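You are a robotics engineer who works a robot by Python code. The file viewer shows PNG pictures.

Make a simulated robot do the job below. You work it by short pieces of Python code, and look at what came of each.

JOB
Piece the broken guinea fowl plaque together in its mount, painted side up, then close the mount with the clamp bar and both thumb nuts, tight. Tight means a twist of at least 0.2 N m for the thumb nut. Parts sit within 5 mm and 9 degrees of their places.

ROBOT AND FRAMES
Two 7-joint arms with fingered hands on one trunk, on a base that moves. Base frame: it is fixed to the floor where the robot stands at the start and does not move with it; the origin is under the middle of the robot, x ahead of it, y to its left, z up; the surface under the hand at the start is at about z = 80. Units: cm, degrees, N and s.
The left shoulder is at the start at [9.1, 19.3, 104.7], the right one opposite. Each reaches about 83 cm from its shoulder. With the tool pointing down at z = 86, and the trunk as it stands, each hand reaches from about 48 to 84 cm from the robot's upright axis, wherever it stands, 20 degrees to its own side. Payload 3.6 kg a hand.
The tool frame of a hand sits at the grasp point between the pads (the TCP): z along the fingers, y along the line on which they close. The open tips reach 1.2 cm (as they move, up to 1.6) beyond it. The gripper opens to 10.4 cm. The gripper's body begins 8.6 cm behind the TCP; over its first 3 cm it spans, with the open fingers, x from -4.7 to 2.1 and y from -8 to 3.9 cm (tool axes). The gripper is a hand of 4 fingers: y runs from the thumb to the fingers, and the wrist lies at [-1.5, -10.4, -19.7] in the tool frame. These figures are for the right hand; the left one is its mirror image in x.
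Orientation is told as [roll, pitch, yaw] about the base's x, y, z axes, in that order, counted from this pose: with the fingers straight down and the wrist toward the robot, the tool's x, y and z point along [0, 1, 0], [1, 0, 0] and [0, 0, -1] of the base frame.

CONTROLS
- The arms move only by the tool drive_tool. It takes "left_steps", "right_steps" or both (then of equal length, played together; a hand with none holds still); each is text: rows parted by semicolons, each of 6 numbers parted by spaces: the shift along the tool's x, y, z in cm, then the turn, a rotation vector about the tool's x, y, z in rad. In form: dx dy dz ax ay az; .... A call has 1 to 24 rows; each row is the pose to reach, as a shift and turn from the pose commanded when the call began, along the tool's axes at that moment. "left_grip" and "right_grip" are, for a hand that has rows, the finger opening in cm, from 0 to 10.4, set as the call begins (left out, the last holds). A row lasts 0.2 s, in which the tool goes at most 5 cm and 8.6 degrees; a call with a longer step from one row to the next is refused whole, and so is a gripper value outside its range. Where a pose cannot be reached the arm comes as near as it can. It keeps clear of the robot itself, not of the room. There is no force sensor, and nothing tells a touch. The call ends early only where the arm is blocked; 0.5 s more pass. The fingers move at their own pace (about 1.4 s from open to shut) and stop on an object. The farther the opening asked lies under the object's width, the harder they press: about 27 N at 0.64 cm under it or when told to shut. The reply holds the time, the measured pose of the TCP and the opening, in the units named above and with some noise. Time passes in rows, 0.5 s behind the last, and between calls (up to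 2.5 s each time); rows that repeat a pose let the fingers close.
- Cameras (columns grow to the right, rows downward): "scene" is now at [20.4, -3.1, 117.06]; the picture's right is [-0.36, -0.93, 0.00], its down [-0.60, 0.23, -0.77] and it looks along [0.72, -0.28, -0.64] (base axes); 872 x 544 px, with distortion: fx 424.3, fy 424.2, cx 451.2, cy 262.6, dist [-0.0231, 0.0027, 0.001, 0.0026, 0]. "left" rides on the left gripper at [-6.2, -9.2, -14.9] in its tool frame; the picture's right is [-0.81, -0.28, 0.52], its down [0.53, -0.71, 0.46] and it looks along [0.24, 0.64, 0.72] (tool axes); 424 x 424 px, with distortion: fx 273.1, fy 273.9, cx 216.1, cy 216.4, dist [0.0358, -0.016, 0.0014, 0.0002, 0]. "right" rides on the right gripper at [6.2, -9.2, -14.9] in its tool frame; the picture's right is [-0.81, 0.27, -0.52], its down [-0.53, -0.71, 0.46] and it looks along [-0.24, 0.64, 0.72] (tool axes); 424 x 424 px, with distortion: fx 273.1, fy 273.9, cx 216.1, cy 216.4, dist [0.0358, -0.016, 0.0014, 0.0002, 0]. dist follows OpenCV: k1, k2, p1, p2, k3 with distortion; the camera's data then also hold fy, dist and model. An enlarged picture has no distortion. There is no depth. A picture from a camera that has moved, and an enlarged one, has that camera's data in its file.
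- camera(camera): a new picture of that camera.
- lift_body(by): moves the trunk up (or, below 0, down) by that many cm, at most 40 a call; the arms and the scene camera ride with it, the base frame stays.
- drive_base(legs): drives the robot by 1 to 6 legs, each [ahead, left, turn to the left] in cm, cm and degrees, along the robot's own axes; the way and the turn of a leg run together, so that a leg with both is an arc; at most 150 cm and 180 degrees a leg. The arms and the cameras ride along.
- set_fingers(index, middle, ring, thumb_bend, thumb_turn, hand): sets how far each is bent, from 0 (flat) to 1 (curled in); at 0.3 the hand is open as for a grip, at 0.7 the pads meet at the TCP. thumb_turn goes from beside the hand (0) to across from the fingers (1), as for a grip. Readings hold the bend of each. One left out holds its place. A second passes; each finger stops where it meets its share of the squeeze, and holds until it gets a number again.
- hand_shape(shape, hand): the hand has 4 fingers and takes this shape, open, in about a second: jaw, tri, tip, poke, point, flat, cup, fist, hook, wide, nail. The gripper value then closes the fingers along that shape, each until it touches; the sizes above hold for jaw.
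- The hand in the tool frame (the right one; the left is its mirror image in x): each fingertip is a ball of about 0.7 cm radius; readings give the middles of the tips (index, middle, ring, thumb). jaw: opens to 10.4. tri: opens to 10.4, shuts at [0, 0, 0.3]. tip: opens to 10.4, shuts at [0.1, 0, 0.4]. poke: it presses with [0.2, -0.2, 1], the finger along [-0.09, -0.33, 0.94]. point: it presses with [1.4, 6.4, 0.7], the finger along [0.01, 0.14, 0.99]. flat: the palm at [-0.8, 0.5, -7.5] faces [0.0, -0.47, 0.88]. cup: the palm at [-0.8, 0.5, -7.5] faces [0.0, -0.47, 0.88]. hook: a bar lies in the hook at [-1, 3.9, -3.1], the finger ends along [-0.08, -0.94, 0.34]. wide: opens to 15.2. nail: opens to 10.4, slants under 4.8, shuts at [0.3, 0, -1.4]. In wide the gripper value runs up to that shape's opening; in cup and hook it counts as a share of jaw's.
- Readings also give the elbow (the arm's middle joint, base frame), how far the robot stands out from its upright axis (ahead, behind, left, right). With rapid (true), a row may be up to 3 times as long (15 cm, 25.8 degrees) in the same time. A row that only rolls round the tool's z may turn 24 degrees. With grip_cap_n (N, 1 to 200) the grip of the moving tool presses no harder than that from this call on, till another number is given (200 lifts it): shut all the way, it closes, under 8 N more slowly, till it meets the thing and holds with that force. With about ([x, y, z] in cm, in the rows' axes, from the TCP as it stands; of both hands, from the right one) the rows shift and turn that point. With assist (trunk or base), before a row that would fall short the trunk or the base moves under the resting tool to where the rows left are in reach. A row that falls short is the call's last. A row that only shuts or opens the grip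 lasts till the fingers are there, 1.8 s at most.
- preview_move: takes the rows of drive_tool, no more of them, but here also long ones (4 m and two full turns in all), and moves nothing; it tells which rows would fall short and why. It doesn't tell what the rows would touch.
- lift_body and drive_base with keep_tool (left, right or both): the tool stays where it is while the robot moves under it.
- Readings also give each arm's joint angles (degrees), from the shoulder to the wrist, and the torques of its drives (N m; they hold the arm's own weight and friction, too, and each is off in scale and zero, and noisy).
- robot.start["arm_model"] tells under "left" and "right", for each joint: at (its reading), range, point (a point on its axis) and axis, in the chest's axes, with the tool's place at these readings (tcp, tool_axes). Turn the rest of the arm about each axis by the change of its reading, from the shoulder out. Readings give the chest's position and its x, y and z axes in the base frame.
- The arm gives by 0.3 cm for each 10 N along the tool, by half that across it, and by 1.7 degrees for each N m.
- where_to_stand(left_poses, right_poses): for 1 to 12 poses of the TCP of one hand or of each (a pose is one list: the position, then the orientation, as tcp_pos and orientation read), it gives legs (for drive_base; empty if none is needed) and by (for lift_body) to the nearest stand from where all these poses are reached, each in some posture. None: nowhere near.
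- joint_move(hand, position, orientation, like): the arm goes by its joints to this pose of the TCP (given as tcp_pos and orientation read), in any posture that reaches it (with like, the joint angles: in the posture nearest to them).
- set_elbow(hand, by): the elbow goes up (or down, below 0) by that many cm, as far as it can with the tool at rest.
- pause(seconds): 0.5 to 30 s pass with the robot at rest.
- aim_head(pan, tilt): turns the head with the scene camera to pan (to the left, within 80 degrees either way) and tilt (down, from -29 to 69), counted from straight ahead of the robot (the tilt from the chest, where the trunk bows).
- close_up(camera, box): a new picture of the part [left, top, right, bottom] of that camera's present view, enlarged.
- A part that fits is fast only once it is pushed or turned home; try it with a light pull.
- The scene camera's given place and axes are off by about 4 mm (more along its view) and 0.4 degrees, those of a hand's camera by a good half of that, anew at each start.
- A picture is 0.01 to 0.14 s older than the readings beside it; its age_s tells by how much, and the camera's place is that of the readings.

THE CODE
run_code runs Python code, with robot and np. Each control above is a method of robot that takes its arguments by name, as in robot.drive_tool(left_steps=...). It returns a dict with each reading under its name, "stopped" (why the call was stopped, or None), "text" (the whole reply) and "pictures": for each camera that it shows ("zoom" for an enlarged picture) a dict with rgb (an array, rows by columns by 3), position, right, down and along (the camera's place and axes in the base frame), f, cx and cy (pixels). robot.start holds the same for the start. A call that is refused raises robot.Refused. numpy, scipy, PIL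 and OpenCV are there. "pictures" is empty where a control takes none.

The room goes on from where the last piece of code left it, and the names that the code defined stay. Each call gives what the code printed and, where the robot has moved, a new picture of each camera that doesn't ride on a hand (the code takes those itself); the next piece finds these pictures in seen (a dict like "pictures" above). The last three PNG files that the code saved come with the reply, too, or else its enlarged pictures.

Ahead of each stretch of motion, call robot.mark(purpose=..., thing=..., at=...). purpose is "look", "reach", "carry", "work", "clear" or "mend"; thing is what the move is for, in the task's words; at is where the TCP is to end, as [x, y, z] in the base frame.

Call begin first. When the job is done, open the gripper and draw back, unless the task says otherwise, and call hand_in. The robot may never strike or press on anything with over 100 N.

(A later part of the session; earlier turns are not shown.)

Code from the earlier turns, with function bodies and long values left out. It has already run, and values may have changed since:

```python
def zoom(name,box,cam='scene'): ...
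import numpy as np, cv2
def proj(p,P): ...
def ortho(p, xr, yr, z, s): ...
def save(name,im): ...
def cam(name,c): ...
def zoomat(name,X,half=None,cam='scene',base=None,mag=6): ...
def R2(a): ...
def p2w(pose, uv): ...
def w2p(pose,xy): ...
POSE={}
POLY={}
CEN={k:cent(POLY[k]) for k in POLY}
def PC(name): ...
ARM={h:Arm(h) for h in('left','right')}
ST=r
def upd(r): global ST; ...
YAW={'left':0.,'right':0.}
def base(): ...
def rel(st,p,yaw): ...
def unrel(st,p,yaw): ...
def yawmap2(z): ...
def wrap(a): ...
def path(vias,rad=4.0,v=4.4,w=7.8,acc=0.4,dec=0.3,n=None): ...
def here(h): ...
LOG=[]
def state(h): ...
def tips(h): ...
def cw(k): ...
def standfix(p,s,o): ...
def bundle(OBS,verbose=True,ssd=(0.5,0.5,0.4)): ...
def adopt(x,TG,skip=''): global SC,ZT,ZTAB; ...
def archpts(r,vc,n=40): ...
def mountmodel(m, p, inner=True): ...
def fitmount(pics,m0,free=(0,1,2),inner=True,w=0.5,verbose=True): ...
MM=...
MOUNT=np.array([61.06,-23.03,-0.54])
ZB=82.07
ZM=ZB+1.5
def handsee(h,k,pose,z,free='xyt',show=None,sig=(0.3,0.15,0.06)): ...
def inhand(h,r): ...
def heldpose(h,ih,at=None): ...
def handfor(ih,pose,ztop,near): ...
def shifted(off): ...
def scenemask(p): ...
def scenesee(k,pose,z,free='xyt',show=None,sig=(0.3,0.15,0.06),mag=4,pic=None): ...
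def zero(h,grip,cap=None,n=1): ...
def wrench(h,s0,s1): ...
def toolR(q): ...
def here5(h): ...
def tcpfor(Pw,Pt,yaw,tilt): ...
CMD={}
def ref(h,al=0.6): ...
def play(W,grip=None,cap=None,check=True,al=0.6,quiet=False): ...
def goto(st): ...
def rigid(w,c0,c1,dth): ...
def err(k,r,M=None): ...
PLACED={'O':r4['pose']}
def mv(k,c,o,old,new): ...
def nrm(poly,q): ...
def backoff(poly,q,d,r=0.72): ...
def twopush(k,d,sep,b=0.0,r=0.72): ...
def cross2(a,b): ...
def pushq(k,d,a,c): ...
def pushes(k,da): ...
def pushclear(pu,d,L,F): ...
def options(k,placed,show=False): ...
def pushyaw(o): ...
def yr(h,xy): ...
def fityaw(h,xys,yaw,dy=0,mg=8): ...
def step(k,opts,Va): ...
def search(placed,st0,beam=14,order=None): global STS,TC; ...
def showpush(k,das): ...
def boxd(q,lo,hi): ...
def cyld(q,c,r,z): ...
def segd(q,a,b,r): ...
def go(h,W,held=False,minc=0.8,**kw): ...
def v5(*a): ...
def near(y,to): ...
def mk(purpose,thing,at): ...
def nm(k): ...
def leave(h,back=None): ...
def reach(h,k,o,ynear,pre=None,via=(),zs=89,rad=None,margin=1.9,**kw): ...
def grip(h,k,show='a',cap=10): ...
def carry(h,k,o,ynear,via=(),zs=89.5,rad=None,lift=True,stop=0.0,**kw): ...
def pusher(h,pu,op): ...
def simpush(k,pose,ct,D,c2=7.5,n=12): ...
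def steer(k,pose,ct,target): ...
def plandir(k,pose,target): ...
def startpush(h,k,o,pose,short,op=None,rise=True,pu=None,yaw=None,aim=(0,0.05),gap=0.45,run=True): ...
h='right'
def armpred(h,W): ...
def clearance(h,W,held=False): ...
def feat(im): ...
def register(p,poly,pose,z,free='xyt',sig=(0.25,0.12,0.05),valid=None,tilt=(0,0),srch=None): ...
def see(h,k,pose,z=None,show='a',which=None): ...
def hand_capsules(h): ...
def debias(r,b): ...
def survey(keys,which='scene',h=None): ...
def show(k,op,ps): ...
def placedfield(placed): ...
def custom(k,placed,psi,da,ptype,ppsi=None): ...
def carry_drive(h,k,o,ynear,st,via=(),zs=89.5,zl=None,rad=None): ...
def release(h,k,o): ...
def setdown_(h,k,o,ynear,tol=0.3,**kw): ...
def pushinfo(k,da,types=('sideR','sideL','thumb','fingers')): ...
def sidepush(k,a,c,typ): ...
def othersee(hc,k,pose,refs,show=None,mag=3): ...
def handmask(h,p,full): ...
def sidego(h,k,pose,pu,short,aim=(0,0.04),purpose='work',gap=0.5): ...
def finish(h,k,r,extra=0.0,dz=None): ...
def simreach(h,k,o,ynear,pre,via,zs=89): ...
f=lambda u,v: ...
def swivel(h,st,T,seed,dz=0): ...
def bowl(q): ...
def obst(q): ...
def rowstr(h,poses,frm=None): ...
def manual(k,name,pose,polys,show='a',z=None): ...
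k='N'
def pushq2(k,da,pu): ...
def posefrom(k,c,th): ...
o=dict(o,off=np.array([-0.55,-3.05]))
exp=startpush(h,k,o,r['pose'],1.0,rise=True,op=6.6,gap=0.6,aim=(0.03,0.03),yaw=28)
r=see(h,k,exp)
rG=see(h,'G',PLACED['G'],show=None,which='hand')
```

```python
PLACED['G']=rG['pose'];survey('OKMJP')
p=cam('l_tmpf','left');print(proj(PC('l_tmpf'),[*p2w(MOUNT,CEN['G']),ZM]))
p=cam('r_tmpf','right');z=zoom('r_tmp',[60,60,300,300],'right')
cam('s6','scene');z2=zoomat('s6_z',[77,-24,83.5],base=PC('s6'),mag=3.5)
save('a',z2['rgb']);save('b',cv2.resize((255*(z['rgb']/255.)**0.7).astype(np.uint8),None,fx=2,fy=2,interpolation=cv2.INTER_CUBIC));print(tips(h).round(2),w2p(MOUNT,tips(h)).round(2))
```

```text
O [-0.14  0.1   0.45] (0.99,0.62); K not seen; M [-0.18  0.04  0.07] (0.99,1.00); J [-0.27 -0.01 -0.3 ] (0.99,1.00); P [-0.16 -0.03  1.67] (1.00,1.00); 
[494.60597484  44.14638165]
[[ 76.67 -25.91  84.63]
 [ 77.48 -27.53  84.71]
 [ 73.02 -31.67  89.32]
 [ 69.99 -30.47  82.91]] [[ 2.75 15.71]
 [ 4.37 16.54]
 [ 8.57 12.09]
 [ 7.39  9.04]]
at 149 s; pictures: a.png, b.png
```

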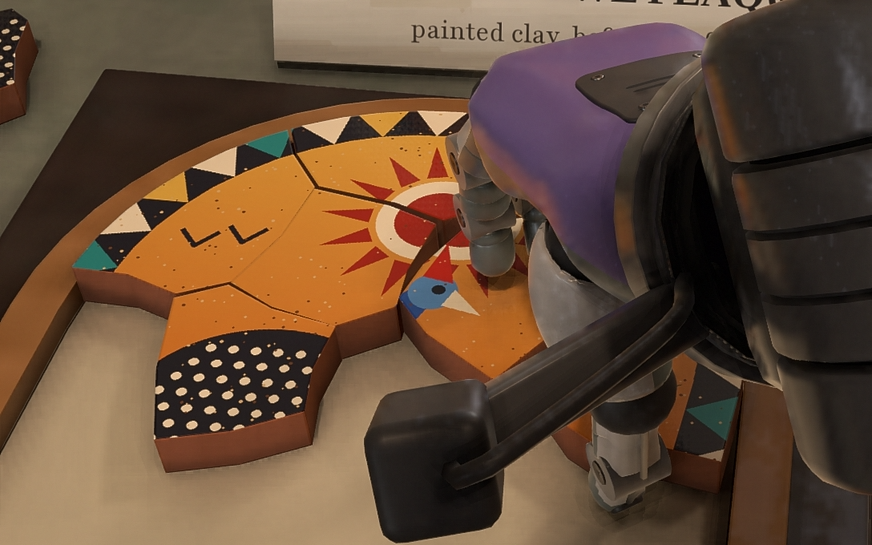

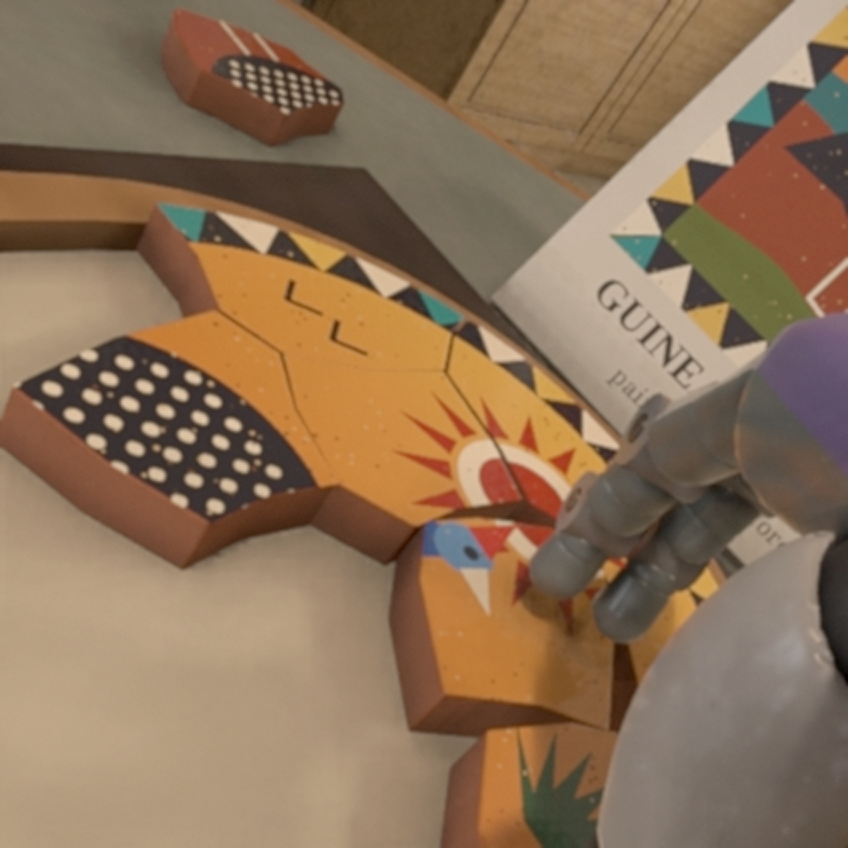

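```python
PLACED['N']=r['pose']
def chestnow():
    u,_,vt=np.linalg.svd(np.array(ST['chest axes']).T);return np.array(ST['chest position']),u@vt
def jsim(h,q0,q1):
    c,Rc=chestnow();t=np.linspace(0,1,21)[:,None];Q=q0+(q1-q0)*t;p,R,pts,_=ARM[h].fk(Q);p=p@Rc.T+c;pts=pts@Rc.T+c
    e=p[-1]-p[0];s=np.clip((p-p[0])@e/(e@e),0,1);dev=np.linalg.norm(p-p[0]-s[:,None]*e,axis=1)
    print(' dev',dev.max().round(1),'tool zmin',p[:,2].min().round(1),'elbow zmin',pts[:,3,2].min().round(1),'wrist zmin',pts[:,5,2].min().round(1));print('  tool',p[::4].round(0).tolist());print('  elbow',pts[::4,3].round(0).tolist())
w=ref(h);Wup=path([w,w+v5(-0.5,0,1),v5(w[0]-1,w[1]-1,90,w[3]+5,0),v5(73,-44,99,80,0)],rad=[0.5,5]);Q,E,pts=armpred(h,Wup);q0=Q[-1];print(np.degrees(q0).round(0),E.max().round(2),clearance(h,Wup))
c,Rc=chestnow();oH=options('H','OKMJGPN',5)[-25];gH=p2w(POSE['H'],oH['g']);print(gH)
for T in (v5(gH,99,146),v5(gH[0]-6,gH[1]-6,99,130),v5(62,-58,100,110)):
    for zel in (0,):
        q1,e,pts=ARM[h].ik((T[:3]-c)@Rc,Rc.T@toolR(T),np.radians([125,65,-70,100,125,-85,-70]),it=80);print(T,np.degrees(q1[0]).round(0),e.round(2));jsim(h,q0,q1[0])
```

```text
[-27. 112.  85. 114. 119. -70. -18.] 0.0 {}
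  H psi 155 tot 4.1 ang 10 w 4.9 L 3.0@20 sideR psi 152 an 4 base 1.8
  H psi -140 tot 4.2 ang 9 w 5.2 L 2.5@40 fingers psi -131 an 10 base 1.7
  H psi -25 tot 4.2 ang 4 w 5.2 L 2.8@5 thumb psi 5 an 11 base 0.0
  H psi -135 tot 4.2 ang 12 w 5.2 L 2.6@40 fingers psi -131 an 10 base 1.7
  H psi 150 tot 4.3 ang 12 w 4.9 L 3.0@20 sideR psi 152 an 4 base 1.8
[ 72.42888004 -47.8678475 ]
[ 72.42888004 -47.8678475   99.         146.           0.        ] [ 131.   54.  -70.   91.  134. -111.  -78.] [0.]
 dev 13.3 tool zmin 94.3 elbow zmin 98.7 wrist zmin 111.2
  tool [[73.0, -44.0, 99.0], [74.0, -56.0, 99.0], [73.0, -61.0, 97.0], [72.0, -58.0, 95.0], [72.0, -52.0, 95.0], [72.0, -48.0, 99.0]]
  elbow [[57.0, -78.0, 110.0], [51.0, -82.0, 110.0], [49.0, -83.0, 105.0], [52.0, -82.0, 99.0], [59.0, -77.0, 100.0], [64.0, -72.0, 107.0]]
[ 66.42888004 -53.8678475   99.         130.           0.        ] [ 130.   74.  -68.  109.  138. -103.  -66.] [0.]
 dev 6.1 tool zmin 97.4 elbow zmin 103.4 wrist zmin 116.2
  tool [[73.0, -44.0, 99.0], [73.0, -53.0, 100.0], [71.0, -58.0, 99.0], [69.0, -59.0, 98.0], [67.0, -56.0, 98.0], [66.0, -54.0, 99.0]]
  elbow [[57.0, -78.0, 110.0], [52.0, -81.0, 112.0], [48.0, -83.0, 109.0], [49.0, -83.0, 105.0], [52.0, -82.0, 103.0], [56.0, -80.0, 106.0]]
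[ 62. -58. 100. 110.   0.] [132.  91. -64. 119. 140. -98. -53.] [0.]
 dev 5.1 tool zmin 99.0 elbow zmin 105.6 wrist zmin 118.7
  tool [[73.0, -44.0, 99.0], [72.0, -51.0, 100.0], [69.0, -57.0, 101.0], [67.0, -59.0, 101.0], [64.0, -59.0, 100.0], [62.0, -58.0, 100.0]]
  elbow [[57.0, -78.0, 110.0], [53.0, -80.0, 113.0], [48.0, -82.0, 113.0], [46.0, -84.0, 110.0], [46.0, -84.0, 107.0], [48.0, -84.0, 106.0]]
at 149 s; pictures: none, as the robot has not moved
```

```python
mk('clear',nm('N'),(70,-46,101));w=ref(h,0.3)
go(h,path([w,w+v5(-0.5,0,1),v5(w[0]-1,w[1]-1,90,w[3]+5,0),v5(70,-46,101,85,0)],rad=[0.5,5]),al=0.3,grip={h:7.1},cap=200);print(ST['right_joint angles'],ST['right_elbow'])
T=v5(67,-52,101,135);c,Rc=chestnow();q1,e,pts=ARM[h].ik((T[:3]-c)@Rc,Rc.T@toolR(T),np.radians([125,70,-66,105,138,-103,-66]),it=80);print(np.degrees(q1).round(0));jsim(h,np.radians(ST['right_joint angles']),q1[0])
mk('reach',nm('H'),T)
upd(robot.joint_move(hand=h,position=[float(v) for v in T[:3]],orientation=[0,0,135],like=[float(v) for v in np.degrees(q1[0])]));CMD[h]=None;YAW[h]=120;state(h)
survey('OKMJGPN')
cam('s7','scene');save('a',zoomat('s7_z',[75,-25,83.5],base=PC('s7'),mag=3.2)['rgb'])
```

```text
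t=151.3 right rows 11 at [ 70.14 -45.83 101.02  85.    -0.3 ] err [ 0.14  0.17  0.02  0.   -0.3 ] open 6.99
[-31.8, 108.2, 96.7, 116.0, 123.1, -76.7, -20.8] [56.54, -78.67, 109.35]
[[ 130.   68.  -64.  105.  139. -107.  -64.]]
 dev 7.1 tool zmin 98.7 elbow zmin 101.7 wrist zmin 116.8
  tool [[70.0, -46.0, 101.0], [70.0, -54.0, 102.0], [69.0, -59.0, 100.0], [68.0, -58.0, 99.0], [67.0, -55.0, 99.0], [67.0, -52.0, 101.0]]
  elbow [[56.0, -79.0, 109.0], [51.0, -82.0, 110.0], [48.0, -83.0, 107.0], [50.0, -83.0, 103.0], [55.0, -80.0, 102.0], [59.0, -77.0, 106.0]]
{'tcp_pos': [67.04, -52.1, 100.91], 'orientation': [-0.1, 0.0, 135.2], 'opening': 6.99, 'bend': [0.43, 0.42, 0.95, 0.43, 0.99], 'fingertips': [[0.85, 4.24, 0.34], [-0.89, 4.35, 0.41], [-2.57, -0.62, -5.48], [0.05, -4.38, 0.31]], 'joint angles': [131.8, 67.8, -66.0, 104.8, 139.0, -106.4, -65.4], 'joint torques': [10.92, -1.14, 5.88, -0.86, 0.65, 0.12, 0.09], 'elbow': [58.92, -77.23, 106.63]} base [24.24, -37.69, 14.9] chest [31.53, -35.77, 105.31] t 156.8
O [-0.14  0.11  0.49] (0.98,1.00); K [-0.    0.16  0.32] (0.98,1.00); M [-0.18  0.05  0.06] (0.99,1.00); J [-0.27  0.   -0.31] (0.99,1.00); G [ -0.05  -0.42 -16.06] (1.00,1.00); P [-0.16 -0.02  1.68] (1.00,1.00); N [ 0.05 -0.87 -6.74] (0.99,1.00);
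at 157 s; pictures: scene, a.png
```

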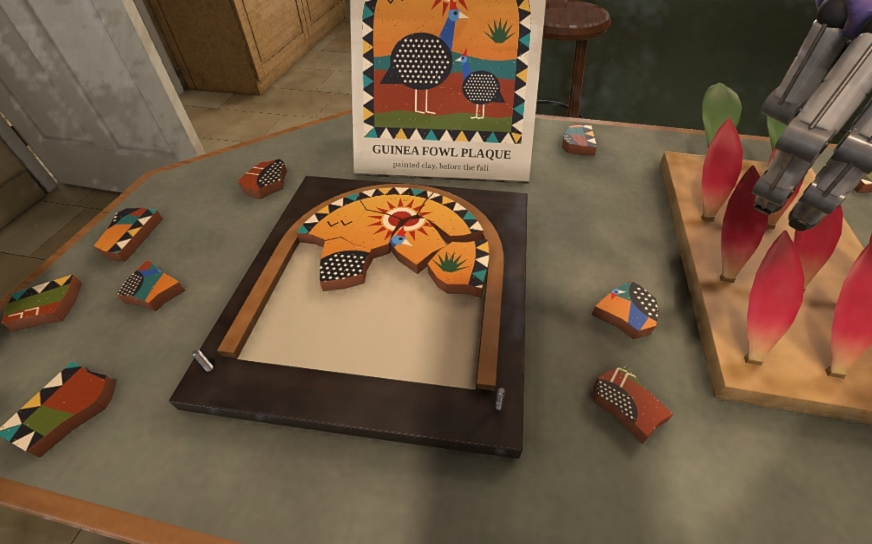

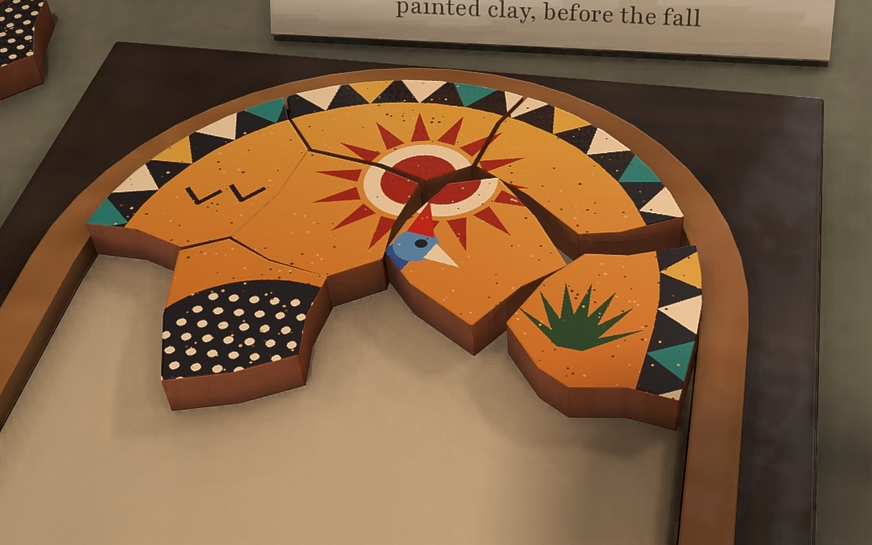

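```python
import inspect
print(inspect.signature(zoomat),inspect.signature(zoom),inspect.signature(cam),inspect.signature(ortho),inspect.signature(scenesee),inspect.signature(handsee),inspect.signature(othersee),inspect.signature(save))
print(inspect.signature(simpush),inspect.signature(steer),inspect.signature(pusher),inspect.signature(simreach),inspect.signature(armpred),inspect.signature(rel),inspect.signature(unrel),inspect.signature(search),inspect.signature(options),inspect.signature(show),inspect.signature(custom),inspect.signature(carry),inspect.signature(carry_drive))
survey('OKMJPGN')
print({k:np.round(POLY[k],1).tolist() if len(POLY[k])<12 else len(POLY[k]) for k in POLY})
print(here5('left'),here5('right'),base())
```

```text
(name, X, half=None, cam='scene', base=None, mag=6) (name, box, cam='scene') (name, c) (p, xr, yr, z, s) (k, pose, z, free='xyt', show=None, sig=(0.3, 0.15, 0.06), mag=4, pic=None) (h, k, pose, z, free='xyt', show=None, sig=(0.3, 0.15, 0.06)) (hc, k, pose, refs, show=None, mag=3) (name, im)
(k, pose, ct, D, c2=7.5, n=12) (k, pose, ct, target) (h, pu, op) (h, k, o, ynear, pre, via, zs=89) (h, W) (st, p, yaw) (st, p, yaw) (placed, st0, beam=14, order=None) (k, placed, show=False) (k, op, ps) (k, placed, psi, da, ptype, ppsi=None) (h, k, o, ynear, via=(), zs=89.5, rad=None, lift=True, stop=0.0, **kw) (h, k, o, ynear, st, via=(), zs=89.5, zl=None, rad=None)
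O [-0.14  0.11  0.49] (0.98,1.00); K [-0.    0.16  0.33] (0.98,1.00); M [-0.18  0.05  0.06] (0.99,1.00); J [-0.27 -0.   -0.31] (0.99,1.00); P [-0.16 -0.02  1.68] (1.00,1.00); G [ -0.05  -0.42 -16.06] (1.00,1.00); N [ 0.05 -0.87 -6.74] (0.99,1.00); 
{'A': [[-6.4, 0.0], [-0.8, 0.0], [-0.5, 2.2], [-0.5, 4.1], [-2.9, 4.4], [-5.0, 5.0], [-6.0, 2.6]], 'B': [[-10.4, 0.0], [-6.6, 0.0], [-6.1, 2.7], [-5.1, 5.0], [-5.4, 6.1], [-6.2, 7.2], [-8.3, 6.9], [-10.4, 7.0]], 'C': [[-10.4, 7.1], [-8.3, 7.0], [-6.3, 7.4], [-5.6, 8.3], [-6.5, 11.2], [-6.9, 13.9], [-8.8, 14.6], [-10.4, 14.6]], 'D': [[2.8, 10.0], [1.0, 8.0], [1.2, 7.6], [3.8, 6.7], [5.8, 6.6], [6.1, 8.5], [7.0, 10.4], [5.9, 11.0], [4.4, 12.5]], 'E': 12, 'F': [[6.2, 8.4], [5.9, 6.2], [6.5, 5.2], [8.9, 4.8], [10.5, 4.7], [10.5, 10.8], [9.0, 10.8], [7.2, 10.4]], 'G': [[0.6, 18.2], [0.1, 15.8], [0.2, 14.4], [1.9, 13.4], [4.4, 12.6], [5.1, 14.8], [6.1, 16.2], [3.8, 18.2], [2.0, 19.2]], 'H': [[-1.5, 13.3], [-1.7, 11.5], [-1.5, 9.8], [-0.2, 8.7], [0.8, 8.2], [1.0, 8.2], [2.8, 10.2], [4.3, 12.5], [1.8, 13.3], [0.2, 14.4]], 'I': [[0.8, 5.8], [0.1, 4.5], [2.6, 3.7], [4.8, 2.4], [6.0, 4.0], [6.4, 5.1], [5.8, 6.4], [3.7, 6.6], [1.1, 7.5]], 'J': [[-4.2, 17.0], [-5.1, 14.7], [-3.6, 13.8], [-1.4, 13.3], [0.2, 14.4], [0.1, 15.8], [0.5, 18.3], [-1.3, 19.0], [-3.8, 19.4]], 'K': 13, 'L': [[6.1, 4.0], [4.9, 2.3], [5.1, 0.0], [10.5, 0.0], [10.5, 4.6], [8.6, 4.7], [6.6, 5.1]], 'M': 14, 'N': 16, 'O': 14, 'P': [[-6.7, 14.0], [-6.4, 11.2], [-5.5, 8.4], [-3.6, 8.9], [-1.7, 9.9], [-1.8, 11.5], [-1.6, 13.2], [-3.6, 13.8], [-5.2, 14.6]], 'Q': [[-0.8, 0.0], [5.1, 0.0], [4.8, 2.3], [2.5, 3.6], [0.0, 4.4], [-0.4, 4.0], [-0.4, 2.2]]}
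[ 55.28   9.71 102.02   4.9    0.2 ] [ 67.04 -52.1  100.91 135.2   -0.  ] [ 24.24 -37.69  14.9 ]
at 157 s; pictures: 507_zoom.png, 509_zoom.png, 511_zoom.png
```

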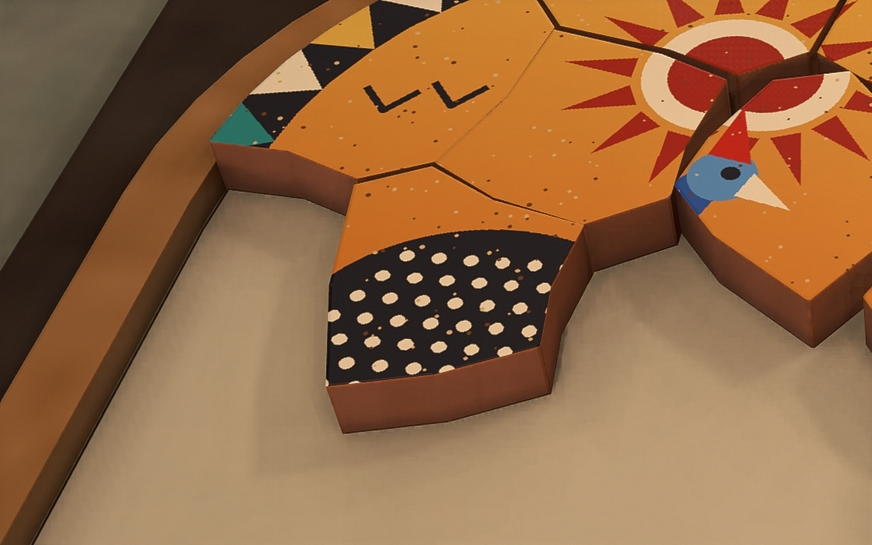

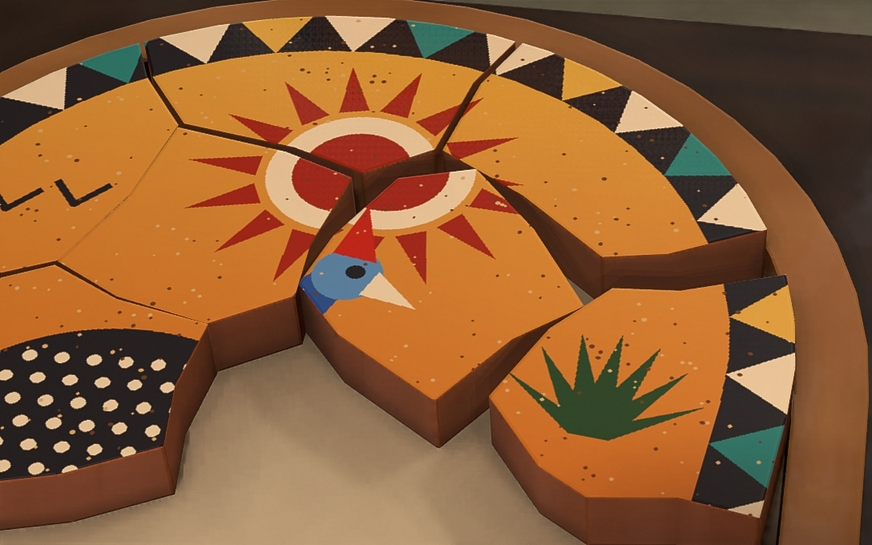

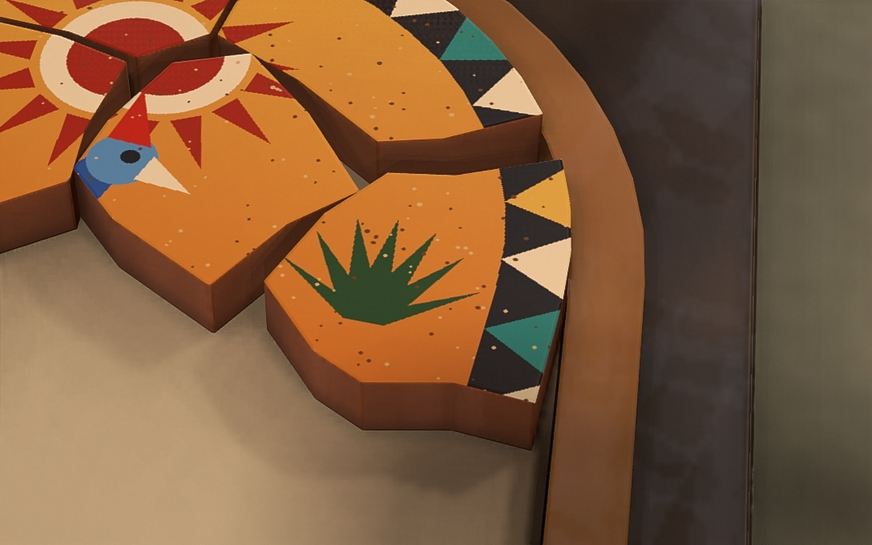

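```python
from PIL import Image
r=robot.camera(camera='scene');Image.fromarray(r['pictures']['scene']['rgb']).save('s_over.png')
print(list(r.keys()))
```

```text
['stopped', 'text', 'taken', 'pictures']
at 157 s; pictures: s_over.png
```

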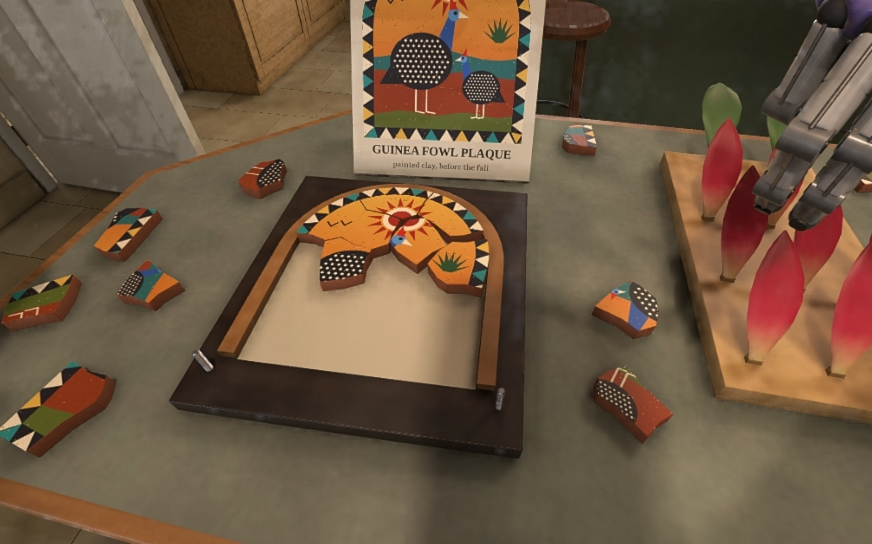

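```python
import cv2
def inpl(k,pose=None):
    pose=PLACED[k] if pose is None else pose
    return w2p(MOUNT,p2w(pose,POLY[k]))
def drawstate(polys,balls=(),name='s_state.png',c=(0,13),S=34,extra=()):
    im=np.full((800,900,3),255,np.uint8);f=lambda q:np.round(np.c_[450+(q[:,0]-c[0])*S,400-(q[:,1]-c[1])*S]*8).astype(np.int32)
    for k in POLY: cv2.polylines(im,[f(POLY[k])],True,(200,200,200),1,cv2.LINE_AA,3)
    for k,q in polys.items():
        cv2.polylines(im,[f(q)],True,(0,0,200),2,cv2.LINE_AA,3);cv2.putText(im,k,tuple((f(q).mean(0)/8).astype(int).tolist()),0,0.8,(0,0,0),2)
    for q in extra: cv2.polylines(im,[f(q)],True,(0,160,0),1,cv2.LINE_AA,3)
    for b in balls: cv2.circle(im,tuple(f(np.array([b[:2]]))[0].tolist()),int((b[2] if len(b)>2 else 0.7)*S*8),(220,0,0),1,cv2.LINE_AA,3)
    Image.fromarray(im).save(name)
drawstate({k:inpl(k) for k in PLACED},[(1.85,11.9),(2.9,12.3)])
print(inpl('G').round(2).tolist());print(inpl('N').round(2).tolist());print(POLY['N'].round(2).tolist())
print(pusher('left',dict(type='thumb'),7.0),pusher('right',dict(type='thumb'),7.0),pusher('right',dict(type='thumb'),4.0))
print(tips('right').round(2),ST['right_fingertips'],ST['left_fingertips'])
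print(MM)
```

```text
[[1.26, 18.34], [0.19, 16.15], [-0.15, 14.79], [1.17, 13.29], [3.41, 11.84], [4.68, 13.73], [6.02, 14.89], [4.37, 17.36], [2.96, 18.89]]
[[5.34, 14.24], [4.43, 12.06], [5.72, 10.38], [6.76, 9.67], [8.76, 9.82], [10.16, 9.56], [10.48, 12.32], [10.53, 12.89], [10.55, 13.45], [10.54, 14.02], [10.5, 14.58], [10.43, 15.14], [10.33, 15.7], [10.14, 16.24], [7.86, 15.65], [6.51, 15.58]]
[[5.13, 14.8], [4.48, 12.53], [5.97, 11.02], [7.08, 10.43], [9.05, 10.82], [10.47, 10.72], [10.47, 13.5], [10.44, 14.07], [10.4, 14.63], [10.32, 15.19], [10.22, 15.75], [10.08, 16.3], [9.91, 16.84], [9.67, 17.35], [7.47, 16.5], [6.13, 16.27]]
(array([ 0.  , -4.22,  0.3 ]), np.float64(-12.661715527215708)) (array([ 0.  , -4.22,  0.3 ]), np.float64(-12.661715527215708)) (array([ 0.  , -2.72,  0.3 ]), np.float64(-19.881353940949474))
[[ 63.43 -49.72 100.57]
 [ 64.58 -48.4  100.5 ]
 [ 69.28 -50.72 106.39]
 [ 70.11 -55.22 100.6 ]] [[0.85, 4.24, 0.34], [-0.89, 4.35, 0.41], [-2.57, -0.62, -5.48], [0.05, -4.38, 0.31]] [[-0.61, 5.83, 0.32], [1.11, 5.97, 0.4], [2.77, 5.92, 0.01], [0.0, -6.0, 0.21]]
[ 61.11405747 -23.03383751  -0.54059608  82.07599422   0.88787882
  10.53474042  12.1212659   13.38638356  -0.14237102]
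at 157 s; pictures: s_state.png
```

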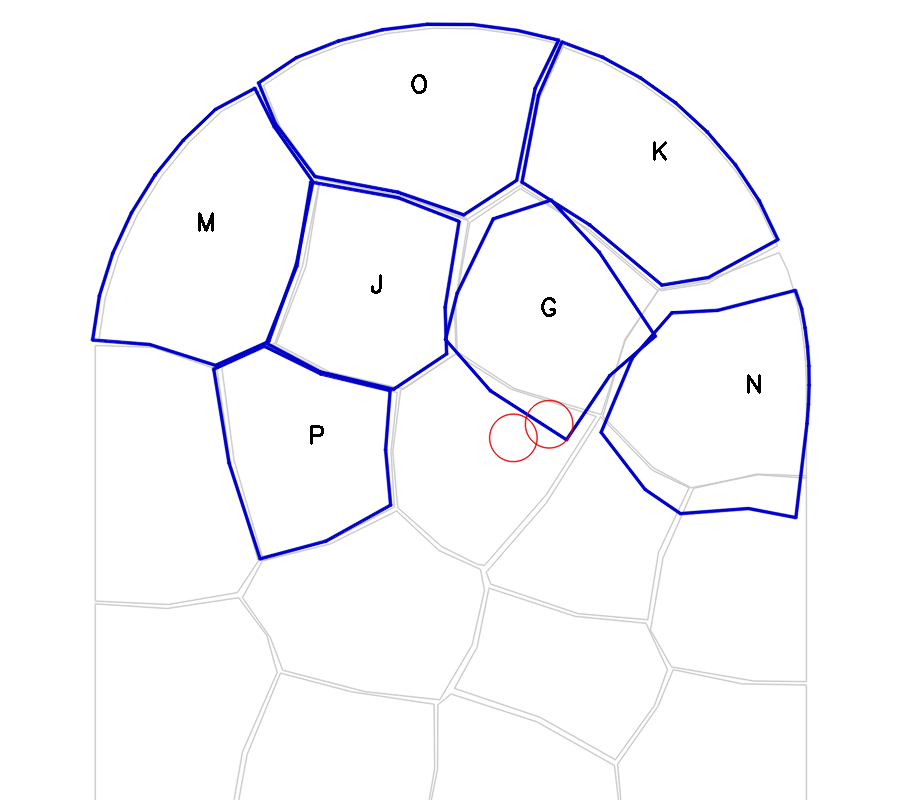

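```python
import time
def _edges(P):
    A=P;B=np.roll(P,-1,0);return A,B
def _area(P): return 0.5*np.sum(P[:,0]*np.roll(P[:,1],-1)-P[:,1]*np.roll(P[:,0],-1))
def pdist(P,Q):
    """signed distance (out +) and outward normal of points Q to polygon P"""
    A,B=_edges(P);E=B-A;t=np.clip(((Q[:,None]-A)*E).sum(2)/(E*E).sum(1),0,1);C=A+t[...,None]*E;D=Q[:,None]-C;d=np.linalg.norm(D,axis=2);i=d.argmin(1);ii=np.arange(len(Q))
    ins=(((A[:,1]>Q[:,1,None])!=(B[:,1]>Q[:,1,None]))&(Q[:,0,None]<A[:,0]+(Q[:,1,None]-A[:,1])*E[:,0]/(E[:,1]+1e-12))).sum(1)%2==1
    s=np.where(ins,-1,1);dd=d[ii,i];n=D[ii,i]/(dd[:,None]+1e-9)*s[:,None]
    en=np.c_[E[:,1],-E[:,0]]*np.sign(_area(P));en/=np.linalg.norm(en,axis=1)[:,None];n=np.where((dd<2e-3)[:,None],en[i],n)
    return dd*s,n
aa=np.radians(np.arange(0,181,6));RIMP=np.vstack([[10.63,-3],np.c_[10.63*np.cos(aa),13.39+12.22*np.sin(aa)],[-10.63,-3]])
def bodyP(k,s): return (POLY[k]-CEN[k])@R2(s[2]).T+CEN[k]+s[:2]
def msim(S0,balls,mus=0.6,mub=0.8,rb=0.65,step=0.04,fixed=()):
    """S0: {k:(du,dv,deg)}; balls: array T x nb x 2 (plaque coords)"""
    S={k:np.array(v,float) for k,v in S0.items()};ks=list(S);ix={k:i for i,k in enumerate(ks)};balls=np.array(balls,float)
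    if balls.ndim==2: balls=balls[:,None]
    Wd=np.concatenate([np.array([1,1,1/(0.19*abs(_area(POLY[k])))])*25/abs(_area(POLY[k]))*(0 if k in fixed else 1) for k in ks])
    pts=[balls[0]]
    for a,b in zip(balls[:-1],balls[1:]):
        n=max(1,int(np.ceil(np.linalg.norm(b-a,axis=1).max()/step)));pts+=[a+(b-a)*(j+1)/n for j in range(n)]
    fmax=0;off={}
    for b0,b1 in zip(pts[:-1],pts[1:]):
        P={k:bodyP(k,S[k]) for k in ks};Cn={k:CEN[k]+S[k][:2] for k in ks};rows=[]
        def jac(k,p,n): j=np.zeros(3*len(ks));r_=p-Cn[k];j[3*ix[k]:3*ix[k]+3]=[n[0],n[1],r_[0]*n[1]-r_[1]*n[0]];return j
        for k in ks:
            d,n=pdist(RIMP,P[k])
            for j in np.where(-d<0.08)[0]:
                nn=-n[j];t=np.array([-nn[1],nn[0]]);o_=off.setdefault((k,'rim',j),min(0,-d[j]) if b0 is pts[0] else 0);rows.append((jac(k,P[k][j],nn),jac(k,P[k][j],t),-d[j]-o_,0,mus,0))
            for m in ks:
                if m==k or np.linalg.norm(Cn[k]-Cn[m])>10: continue
                d,n=pdist(P[m],P[k])
                for j in np.where(d<0.08)[0]:
                    nn=n[j];t=np.array([-nn[1],nn[0]]);p=P[k][j];o_=off.setdefault((k,m,j),min(0,d[j]) if b0 is pts[0] else 0);rows.append((jac(k,p,nn)-jac(m,p,nn),jac(k,p,t)-jac(m,p,t),d[j]-o_,0,mus,0))
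            d,n=pdist(P[k],b0)
            for j in np.where(d-rb<0.08)[0]:
                nn=-n[j];t=np.array([-nn[1],nn[0]]);p=b0[j]+nn*d[j];db=b1[j]-b0[j];rows.append((jac(k,p,nn),jac(k,p,t),d[j]-rb-nn@db,-t@db,mub,1))
        if not rows: continue
        Jn=np.array([r_[0] for r_ in rows]);Jt=np.array([r_[1] for r_ in rows]);gn=np.array([r_[2] for r_ in rows]);gt=np.array([r_[3] for r_ in rows]);mu=[r_[4] for r_ in rows]
        ln=np.zeros(len(rows));lt=ln.copy();v=np.zeros(3*len(ks));An=(Jn*Jn*Wd).sum(1)+2e-3;At=(Jt*Jt*Wd).sum(1)+2e-3
        for it in range(60):
            ch=0
            for j in range(len(rows)):
                new=max(0,ln[j]-(Jn[j]@v+gn[j]+2e-3*ln[j])/An[j])
                if new==0 and ln[j]==0: continue
                v+=Wd*Jn[j]*(new-ln[j]);ch=max(ch,abs(new-ln[j]));ln[j]=new
                new=np.clip(lt[j]-(Jt[j]@v+gt[j]+2e-3*lt[j])/At[j],-mu[j]*ln[j],mu[j]*ln[j]);v+=Wd*Jt[j]*(new-lt[j]);lt[j]=new
            if ch<1e-4: break
        fmax=max(fmax,max([ln[j] for j in range(len(rows)) if rows[j][5]]+[0])/step)
        for k in ks: S[k]+=v[3*ix[k]:3*ix[k]+3]*[1,1,180/np.pi]
    return S,fmax
def nowS(): return {k:np.r_[w2p(MOUNT,p2w(PLACED[k],CEN[k]))-CEN[k],wrap(PLACED[k][2]-MOUNT[2])] for k in PLACED}
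S0=nowS();print({k:v.round(2).tolist() for k,v in S0.items()});print(np.abs(bodyP('G',S0['G'])-inpl('G')).max())
for nm_,B in dict(a=[(1.6,11.6),(1.9,12.0),(2.9,12.35)],b=[(2.4,11.1),(2.55,11.6),(3.3,12.25)],c=[(2.6,11.0),(2.6,11.55),(3.1,12.3)],d=[(2.6,11.0),(2.7,11.5),(2.7,12.45)]).items():
    for mus,mub in ((0.3,0.8),(0.6,0.5),(0.6,1.0),(1,1)):
        t0=time.time();S,f=msim(S0,B,mus,mub);print(nm_,mus,mub,{k:S[k].round(2).tolist() for k in 'GNK'},round(f,1),round(time.time()-t0,1))
```

```text
{'O': [-0.14, 0.11, 0.49], 'K': [-0.0, 0.16, 0.33], 'M': [-0.18, 0.05, 0.06], 'J': [-0.27, -0.0, -0.31], 'G': [-0.05, -0.42, -16.06], 'P': [-0.16, -0.02, 1.68], 'N': [0.05, -0.87, -6.74]}
7.105427357601002e-15
a 0.3 0.8 {'G': [0.3, -0.04, -4.01], 'N': [0.05, -0.87, -6.74], 'K': [0.01, 0.21, -0.87]} 0.7 0.8
a 0.6 0.5 {'G': [0.32, -0.04, -4.45], 'N': [0.05, -0.87, -6.74], 'K': [0.0, 0.22, -1.42]} 0.7 0.8
a 0.6 1.0 {'G': [0.32, -0.04, -4.45], 'N': [0.05, -0.87, -6.74], 'K': [0.0, 0.22, -1.42]} 0.7 0.7
a 1 1 {'G': [0.37, -0.04, -5.33], 'N': [0.05, -0.87, -6.74], 'K': [-0.01, 0.3, -2.79]} 1.1 0.5
b 0.3 0.8 {'G': [0.08, 0.14, -5.36], 'N': [0.05, -0.87, -6.74], 'K': [0.03, 0.24, -1.91]} 0.8 0.5
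b 0.6 0.5 {'G': [0.12, 0.15, -5.96], 'N': [0.05, -0.87, -6.74], 'K': [0.01, 0.27, -2.8]} 0.9 0.4
b 0.6 1.0 {'G': [0.12, 0.15, -5.96], 'N': [0.05, -0.87, -6.74], 'K': [0.01, 0.27, -2.8]} 0.9 0.4
b 1 1 {'G': [0.18, 0.16, -7.13], 'N': [0.05, -0.87, -6.74], 'K': [-0.03, 0.37, -4.88]} 1.3 0.5
c 0.3 0.8 {'G': [-0.04, 0.24, -7.79], 'N': [0.05, -0.87, -6.74], 'K': [0.04, 0.3, -3.27]} 1.0 0.4
c 0.6 0.5 {'G': [0.01, 0.25, -8.72], 'N': [0.05, -0.87, -6.74], 'K': [0.01, 0.34, -4.67]} 1.1 0.5
c 0.6 1.0 {'G': [0.01, 0.25, -8.72], 'N': [0.05, -0.87, -6.74], 'K': [0.01, 0.34, -4.67]} 1.1 0.4
c 1 1 {'G': [0.09, 0.27, -10.22], 'N': [0.05, -0.87, -6.74], 'K': [-0.02, 0.45, -6.83]} 1.8 0.5
d 0.3 0.8 {'G': [-0.14, 0.4, -12.07], 'N': [0.05, -0.87, -6.74], 'K': [0.08, 0.41, -6.19]} 1.7 0.5
d 0.6 0.5 {'G': [-0.01, 0.27, -10.41], 'N': [0.05, -0.87, -6.74], 'K': [0.02, 0.38, -5.67]} 1.0 0.4
d 0.6 1.0 {'G': [-0.12, 0.49, -14.7], 'N': [0.05, -0.87, -6.74], 'K': [0.04, 0.53, -9.51]} 1.9 0.5
d 1 1 {'G': [-0.1, 0.5, -15.19], 'N': [0.05, -0.87, -6.74], 'K': [0.01, 0.57, -10.49]} 1.9 0.5
at 157 s; pictures: none, as the robot has not moved
```

```python
aa=np.radians(np.arange(0,181,4));RIMP=np.vstack([[10.62,-3],np.c_[10.62*np.cos(aa),13.5+10.62*np.sin(aa)],[-10.62,-3]])
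print({k:round(float(pdist(RIMP,bodyP(k,S0[k]))[0].max()),2) for k in S0})
for nm_,B in dict(a=[(1.6,11.6),(1.9,12.0),(2.9,12.35)],a2=[(1.7,11.5),(1.9,12.0),(3.3,12.3)],b=[(2.4,11.1),(2.55,11.6),(3.3,12.25)],b2=[(2.2,11.2),(2.45,11.7),(3.6,12.15)],c=[(2.6,11.0),(2.6,11.55),(3.1,12.3)]).items():
    for mus,mub in ((0.3,0.8),(0.6,0.5),(0.6,1.0),(1,1)):
        S,f=msim(S0,B,mus,mub);print(nm_,mus,mub,{k:S[k].round(2).tolist() for k in 'GNKJ'},round(f,1))
```

```text
{'O': -0.02, 'K': -0.03, 'M': 0.03, 'J': -3.41, 'G': -4.43, 'P': -3.64, 'N': -0.06}
a 0.3 0.8 {'G': [0.25, -0.04, -2.92], 'N': [0.05, -0.87, -6.74], 'K': [-0.01, 0.17, -0.24], 'J': [-0.27, -0.0, -0.31]} 1.1
a 0.6 0.5 {'G': [0.23, -0.04, -2.52], 'N': [0.05, -0.87, -6.74], 'K': [-0.03, 0.14, -1.04], 'J': [-0.27, -0.0, -0.31]} 15.2
a 0.6 1.0 {'G': [0.23, -0.04, -2.52], 'N': [0.05, -0.87, -6.74], 'K': [-0.03, 0.14, -1.04], 'J': [-0.27, -0.0, -0.31]} 15.2
a 1 1 {'G': [0.36, -0.06, -4.79], 'N': [0.05, -0.87, -6.74], 'K': [0.2, -0.0, -3.53], 'J': [-0.27, -0.0, -0.31]} 94.5
a2 0.3 0.8 {'G': [0.37, -0.04, -0.63], 'N': [0.14, -0.92, -5.28], 'K': [0.03, 0.18, 0.5], 'J': [-0.27, -0.0, -0.31]} 1.7
a2 0.6 0.5 {'G': [0.46, -0.07, -0.47], 'N': [0.15, -0.97, -4.51], 'K': [0.02, 0.19, -0.1], 'J': [-0.27, -0.0, -0.31]} 54.6
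a2 0.6 1.0 {'G': [0.47, -0.08, -0.44], 'N': [0.16, -0.99, -4.19], 'K': [0.02, 0.19, -0.13], 'J': [-0.27, -0.0, -0.31]} 56.1
a2 1 1 {'G': [0.49, -0.09, -0.75], 'N': [0.16, -1.03, -4.2], 'K': [0.15, 0.09, -1.14], 'J': [-0.27, -0.0, -0.31]} 77.5
b 0.3 0.8 {'G': [-0.02, 0.12, -3.39], 'N': [0.05, -0.87, -6.74], 'K': [-0.03, 0.16, -0.5], 'J': [-0.27, -0.0, -0.31]} 1.2
b 0.6 0.5 {'G': [0.02, 0.09, -2.96], 'N': [0.05, -0.87, -6.74], 'K': [-0.09, 0.14, -1.43], 'J': [-0.27, -0.0, -0.31]} 2.8
b 0.6 1.0 {'G': [-0.03, 0.11, -3.17], 'N': [0.05, -0.87, -6.74], 'K': [-0.1, 0.13, -1.61], 'J': [-0.27, -0.0, -0.31]} 6.1
b 1 1 {'G': [0.09, 0.1, -4.94], 'N': [0.05, -0.87, -6.74], 'K': [0.14, -0.03, -4.48], 'J': [-0.27, -0.0, -0.31]} 81.3
b2 0.3 0.8 {'G': [0.28, -0.05, -1.45], 'N': [0.07, -0.87, -6.64], 'K': [0.0, 0.17, -0.0], 'J': [-0.27, -0.0, -0.31]} 0.5
b2 0.6 0.5 {'G': [0.27, -0.06, -1.02], 'N': [0.09, -0.87, -6.82], 'K': [-0.05, 0.15, -0.92], 'J': [-0.27, -0.0, -0.31]} 2.8
b2 0.6 1.0 {'G': [0.27, -0.06, -0.97], 'N': [0.09, -0.87, -6.82], 'K': [-0.05, 0.15, -0.94], 'J': [-0.27, -0.0, -0.31]} 3.0
b2 1 1 {'G': [0.36, -0.06, -2.26], 'N': [0.08, -0.89, -6.13], 'K': [0.13, 0.05, -2.31], 'J': [-0.27, -0.0, -0.31]} 54.6
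c 0.3 0.8 {'G': [-0.21, 0.19, -4.37], 'N': [0.05, -0.87, -6.74], 'K': [-0.07, 0.15, -1.12], 'J': [-0.27, -0.01, -0.39]} 4.8
c 0.6 0.5 {'G': [-0.08, 0.12, -3.55], 'N': [0.05, -0.87, -6.74], 'K': [-0.12, 0.12, -1.86], 'J': [-0.27, -0.0, -0.31]} 2.7
c 0.6 1.0 {'G': [-0.16, 0.18, -4.83], 'N': [0.05, -0.87, -6.74], 'K': [-0.07, 0.08, -2.99], 'J': [-0.25, -0.11, -1.49]} 30.3
c 1 1 {'G': [-0.07, 0.19, -6.77], 'N': [0.05, -0.87, -6.74], 'K': [0.15, -0.08, -5.75], 'J': [-0.22, -0.14, -2.54]} 100.3
at 157 s; pictures: none, as the robot has not moved
```

```python
S1,f=msim(S0,[(2.1,11.2),(2.4,11.7),(3.45,12.1)],0.6,0.8);print({k:S1[k].round(2).tolist() for k in 'GNK'},f)
for nm_,B in dict(a=[(8.2,8.7),(8.2,9.2),(8.15,10.05)],b=[(8.8,8.7),(8.8,9.2),(8.75,10.15)],c=[(7.6,8.6),(7.6,9.1),(7.7,9.9)],d=[(8.5,8.7),(8.5,9.2),(8.75,10.1)]).items():
    for mus,mub in ((0.3,0.8),(0.6,0.8),(1,1)):
        S,f=msim(S1,B,mus,mub);print(nm_,mus,mub,{k:S[k].round(2).tolist() for k in 'GNKJ'},round(f,1))
h='left';PT,tl=pusher(h,dict(type='thumb'),7.0)
def ballpose(q,yaw,dz=0,PT=PT,tl=tl): return tcpfor([*p2w(MOUNT,np.array(q,float)),ZB+1.02+dz],PT,yaw,tl)
A0=ballpose((2.05,11.1),-34);A1=ballpose((2.4,11.7),-34);A2=ballpose((3.45,12.1),-34)
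w=ref(h);W=path([w,A0+v5(-3,6,6),A0+v5(0,0,2.2),A0],rad=2.5,v=4.4,dec=0.25)
print(len(W),W[-4:].round(1));print(clearance(h,W));Q,E,pts=armpred(h,np.vstack([W,A1,A2,ballpose((8.5,8.7),-20),ballpose((8.7,10.1),-20)]));print(np.round(Q[-5:]),np.round(E[-5:],2))
```

```text
{'G': [0.26, -0.1, -2.89], 'N': [0.05, -0.87, -6.74], 'K': [-0.02, 0.16, -0.37]} 1.0488860931484776
a 0.3 0.8 {'G': [-0.1, 0.23, -1.19], 'N': [-0.16, 0.03, -3.65], 'K': [-0.05, 0.17, -0.47], 'J': [-0.27, -0.0, -0.31]} 3.4
a 0.6 0.8 {'G': [-0.12, 0.23, -1.01], 'N': [-0.18, 0.03, -3.3], 'K': [-0.07, 0.16, -0.9], 'J': [-0.27, -0.0, -0.31]} 4.9
a 1 1 {'G': [-0.17, 0.27, -0.13], 'N': [-0.27, 0.01, -1.48], 'K': [-0.08, 0.16, -0.92], 'J': [-0.27, -0.0, -0.31]} 28.1
b 0.3 0.8 {'G': [-0.13, 0.26, -0.9], 'N': [-0.21, 0.05, -2.75], 'K': [-0.04, 0.17, -0.3], 'J': [-0.27, -0.0, -0.31]} 2.9
b 0.6 0.8 {'G': [-0.15, 0.26, -0.91], 'N': [-0.23, 0.03, -2.11], 'K': [-0.04, 0.17, -0.56], 'J': [-0.27, -0.0, -0.31]} 5.4
b 1 1 {'G': [-0.2, 0.26, -1.21], 'N': [-0.31, -0.01, 0.08], 'K': [-0.1, 0.17, -1.03], 'J': [-0.27, -0.0, -0.31]} 30.6
c 0.3 0.8 {'G': [0.04, 0.15, -1.1], 'N': [-0.02, -0.04, -3.56], 'K': [-0.02, 0.16, -0.35], 'J': [-0.27, -0.0, -0.31]} 2.2
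c 0.6 0.8 {'G': [0.02, 0.14, -0.94], 'N': [-0.02, -0.04, -3.41], 'K': [-0.05, 0.15, -0.89], 'J': [-0.27, -0.0, -0.31]} 2.7
c 1 1 {'G': [-0.01, 0.14, -0.64], 'N': [-0.07, -0.04, -2.62], 'K': [-0.07, 0.15, -1.16], 'J': [-0.27, -0.0, -0.31]} 4.0
d 0.3 0.8 {'G': [0.07, 0.13, 0.13], 'N': [0.04, 0.02, -1.68], 'K': [-0.02, 0.16, -0.37], 'J': [-0.27, -0.0, -0.31]} 1.5
d 0.6 0.8 {'G': [0.07, 0.14, 0.19], 'N': [0.03, 0.02, -1.5], 'K': [-0.02, 0.16, -0.37], 'J': [-0.27, -0.0, -0.31]} 1.5
d 1 1 {'G': [-0.03, 0.17, -0.47], 'N': [-0.07, -0.01, 0.61], 'K': [-0.06, 0.15, -1.08], 'J': [-0.27, -0.0, -0.31]} 3.0
13 [[ 73.6 -23.7  88.8 -34.  -12.6]
 [ 74.8 -26.2  87.1 -34.  -12.7]
 [ 75.4 -27.4  85.4 -34.  -12.7]
 [ 75.4 -27.4  84.3 -34.  -12.7]]
{}
[[ 2.  1. -1.  2.  1. -1.  1.]
 [ 2.  1. -1.  2.  1. -1.  1.]
 [ 2.  1. -1.  2.  1. -1.  1.]
 [ 2.  0. -1.  2.  1. -1.  1.]
 [ 2.  0. -1.  2.  1. -1.  1.]] [0. 0. 0. 0. 0.]
at 157 s; pictures: none, as the robot has not moved
```

```python
mk('mend',nm('G')+': turn it back straight',A2)
upd(robot.hand_shape(shape='tri',hand='left'))
w=ref(h);W=path([w,A0+v5(-3,6,6),A0+v5(0,0,2.2),A0],rad=2.5,v=4.4,dec=0.25)
go(h,W,grip={h:7.0},cap=200)
T=tips(h);print('thumb',w2p(MOUNT,T[3,:2]).round(2),T[3,2]-ZB,'fingers z',(T[:2,2]-ZM).round(2),ST['left_fingertips'])
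zoomat('s_a',np.r_[p2w(MOUNT,np.array([3,13.])),ZM],half=7)
p=cam('l_a','left')
```

```text
t=160.8 left rows 13 at [ 75.42 -27.53  84.21 -34.2  -12.6 ] err [-0.03 -0.09 -0.1  -0.2   0.06] open 7.12
thumb [ 2.1  11.03] 0.8723543007276504 fingers z [1.1  1.15] [[-0.87, 4.23, 0.48], [0.89, 4.11, 0.39], [2.49, -0.72, -5.48], [0.0, -4.29, 0.34]]
Traceback (most recent call last):
  File "code115", line 7, in <module>
    zoomat('s_a',np.r_[p2w(MOUNT,np.array([3,13.])),ZM],half=7)
    ~~~~~~^^^^^^^^^^^^^^^^^^^^^^^^^^^^^^^^^^^^^^^^^^^^^^^^^^^^^
  File "code9", line 4, in zoomat
    uv=proj(b,np.array(X,float)); H,W=b['rgb'].shape[:2]
TypeError: 'NoneType' object is not subscriptable
at 161 s; pictures: scene
```

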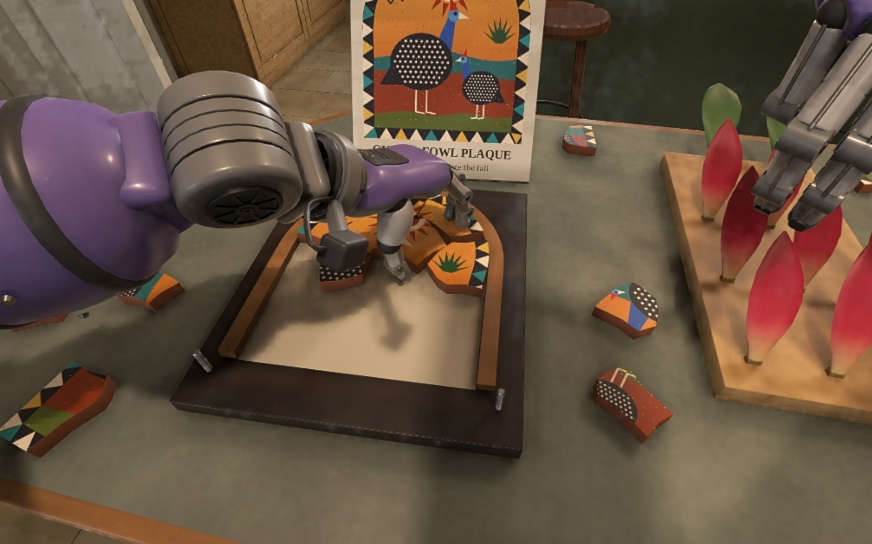

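```python
def snap(name,X,half=6,c='scene',marks=None):
    b=cam(name[0]+'_b',c);p=zoomat(name,np.array(X,float),half=None if half is None else half,cam=c,base=b);return p
b=cam('s_b','scene')
X=np.r_[p2w(MOUNT,np.array([3,12.5])),ZM-0.5];uv=proj(b,X);print(uv,type(b),b.keys())
p=zoom('s_a',[float(uv[0]-80),float(uv[1]-50),float(uv[0]+80),float(uv[1]+50)])
def overlay(p,name,pts=(),polys=(),rad=0.7):
    im=np.ascontiguousarray(p['rgb']).copy()
    for q in pts:
        u=proj(p,np.array(q,float));rr=np.linalg.norm(proj(p,np.array(q,float)+rad*np.array(p['right']))-u);cv2.circle(im,tuple(np.round(u*8).astype(int).tolist()),int(rr*8),(0,255,0),1,cv2.LINE_AA,3)
    for P in polys: cv2.polylines(im,[np.round(np.array([proj(p,q) for q in P])*8).astype(np.int32)],True,(0,255,255),1,cv2.LINE_AA,3)
    Image.fromarray(im).save(name)
def top(k,pose=None,z=None): q=p2w(PLACED[k] if pose is None else pose,POLY[k]);return np.c_[q,np.full(len(q),ZM if z is None else z)]
overlay(p,'s_a.png',tips('left'),[top('G'),top('N')])
p2=cam('l_a','left');overlay(p2,'l_a.png',tips('left'),[top('G'),top('N')])
```

```text
[414.13155098 264.24996771] <class 'dict'> dict_keys(['position', 'right', 'down', 'along', 'f', 'cx', 'cy', 'fy', 'dist', 'model', 'age_s', 'rgb'])
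at 161 s; pictures: s_a.png, l_a.png
```

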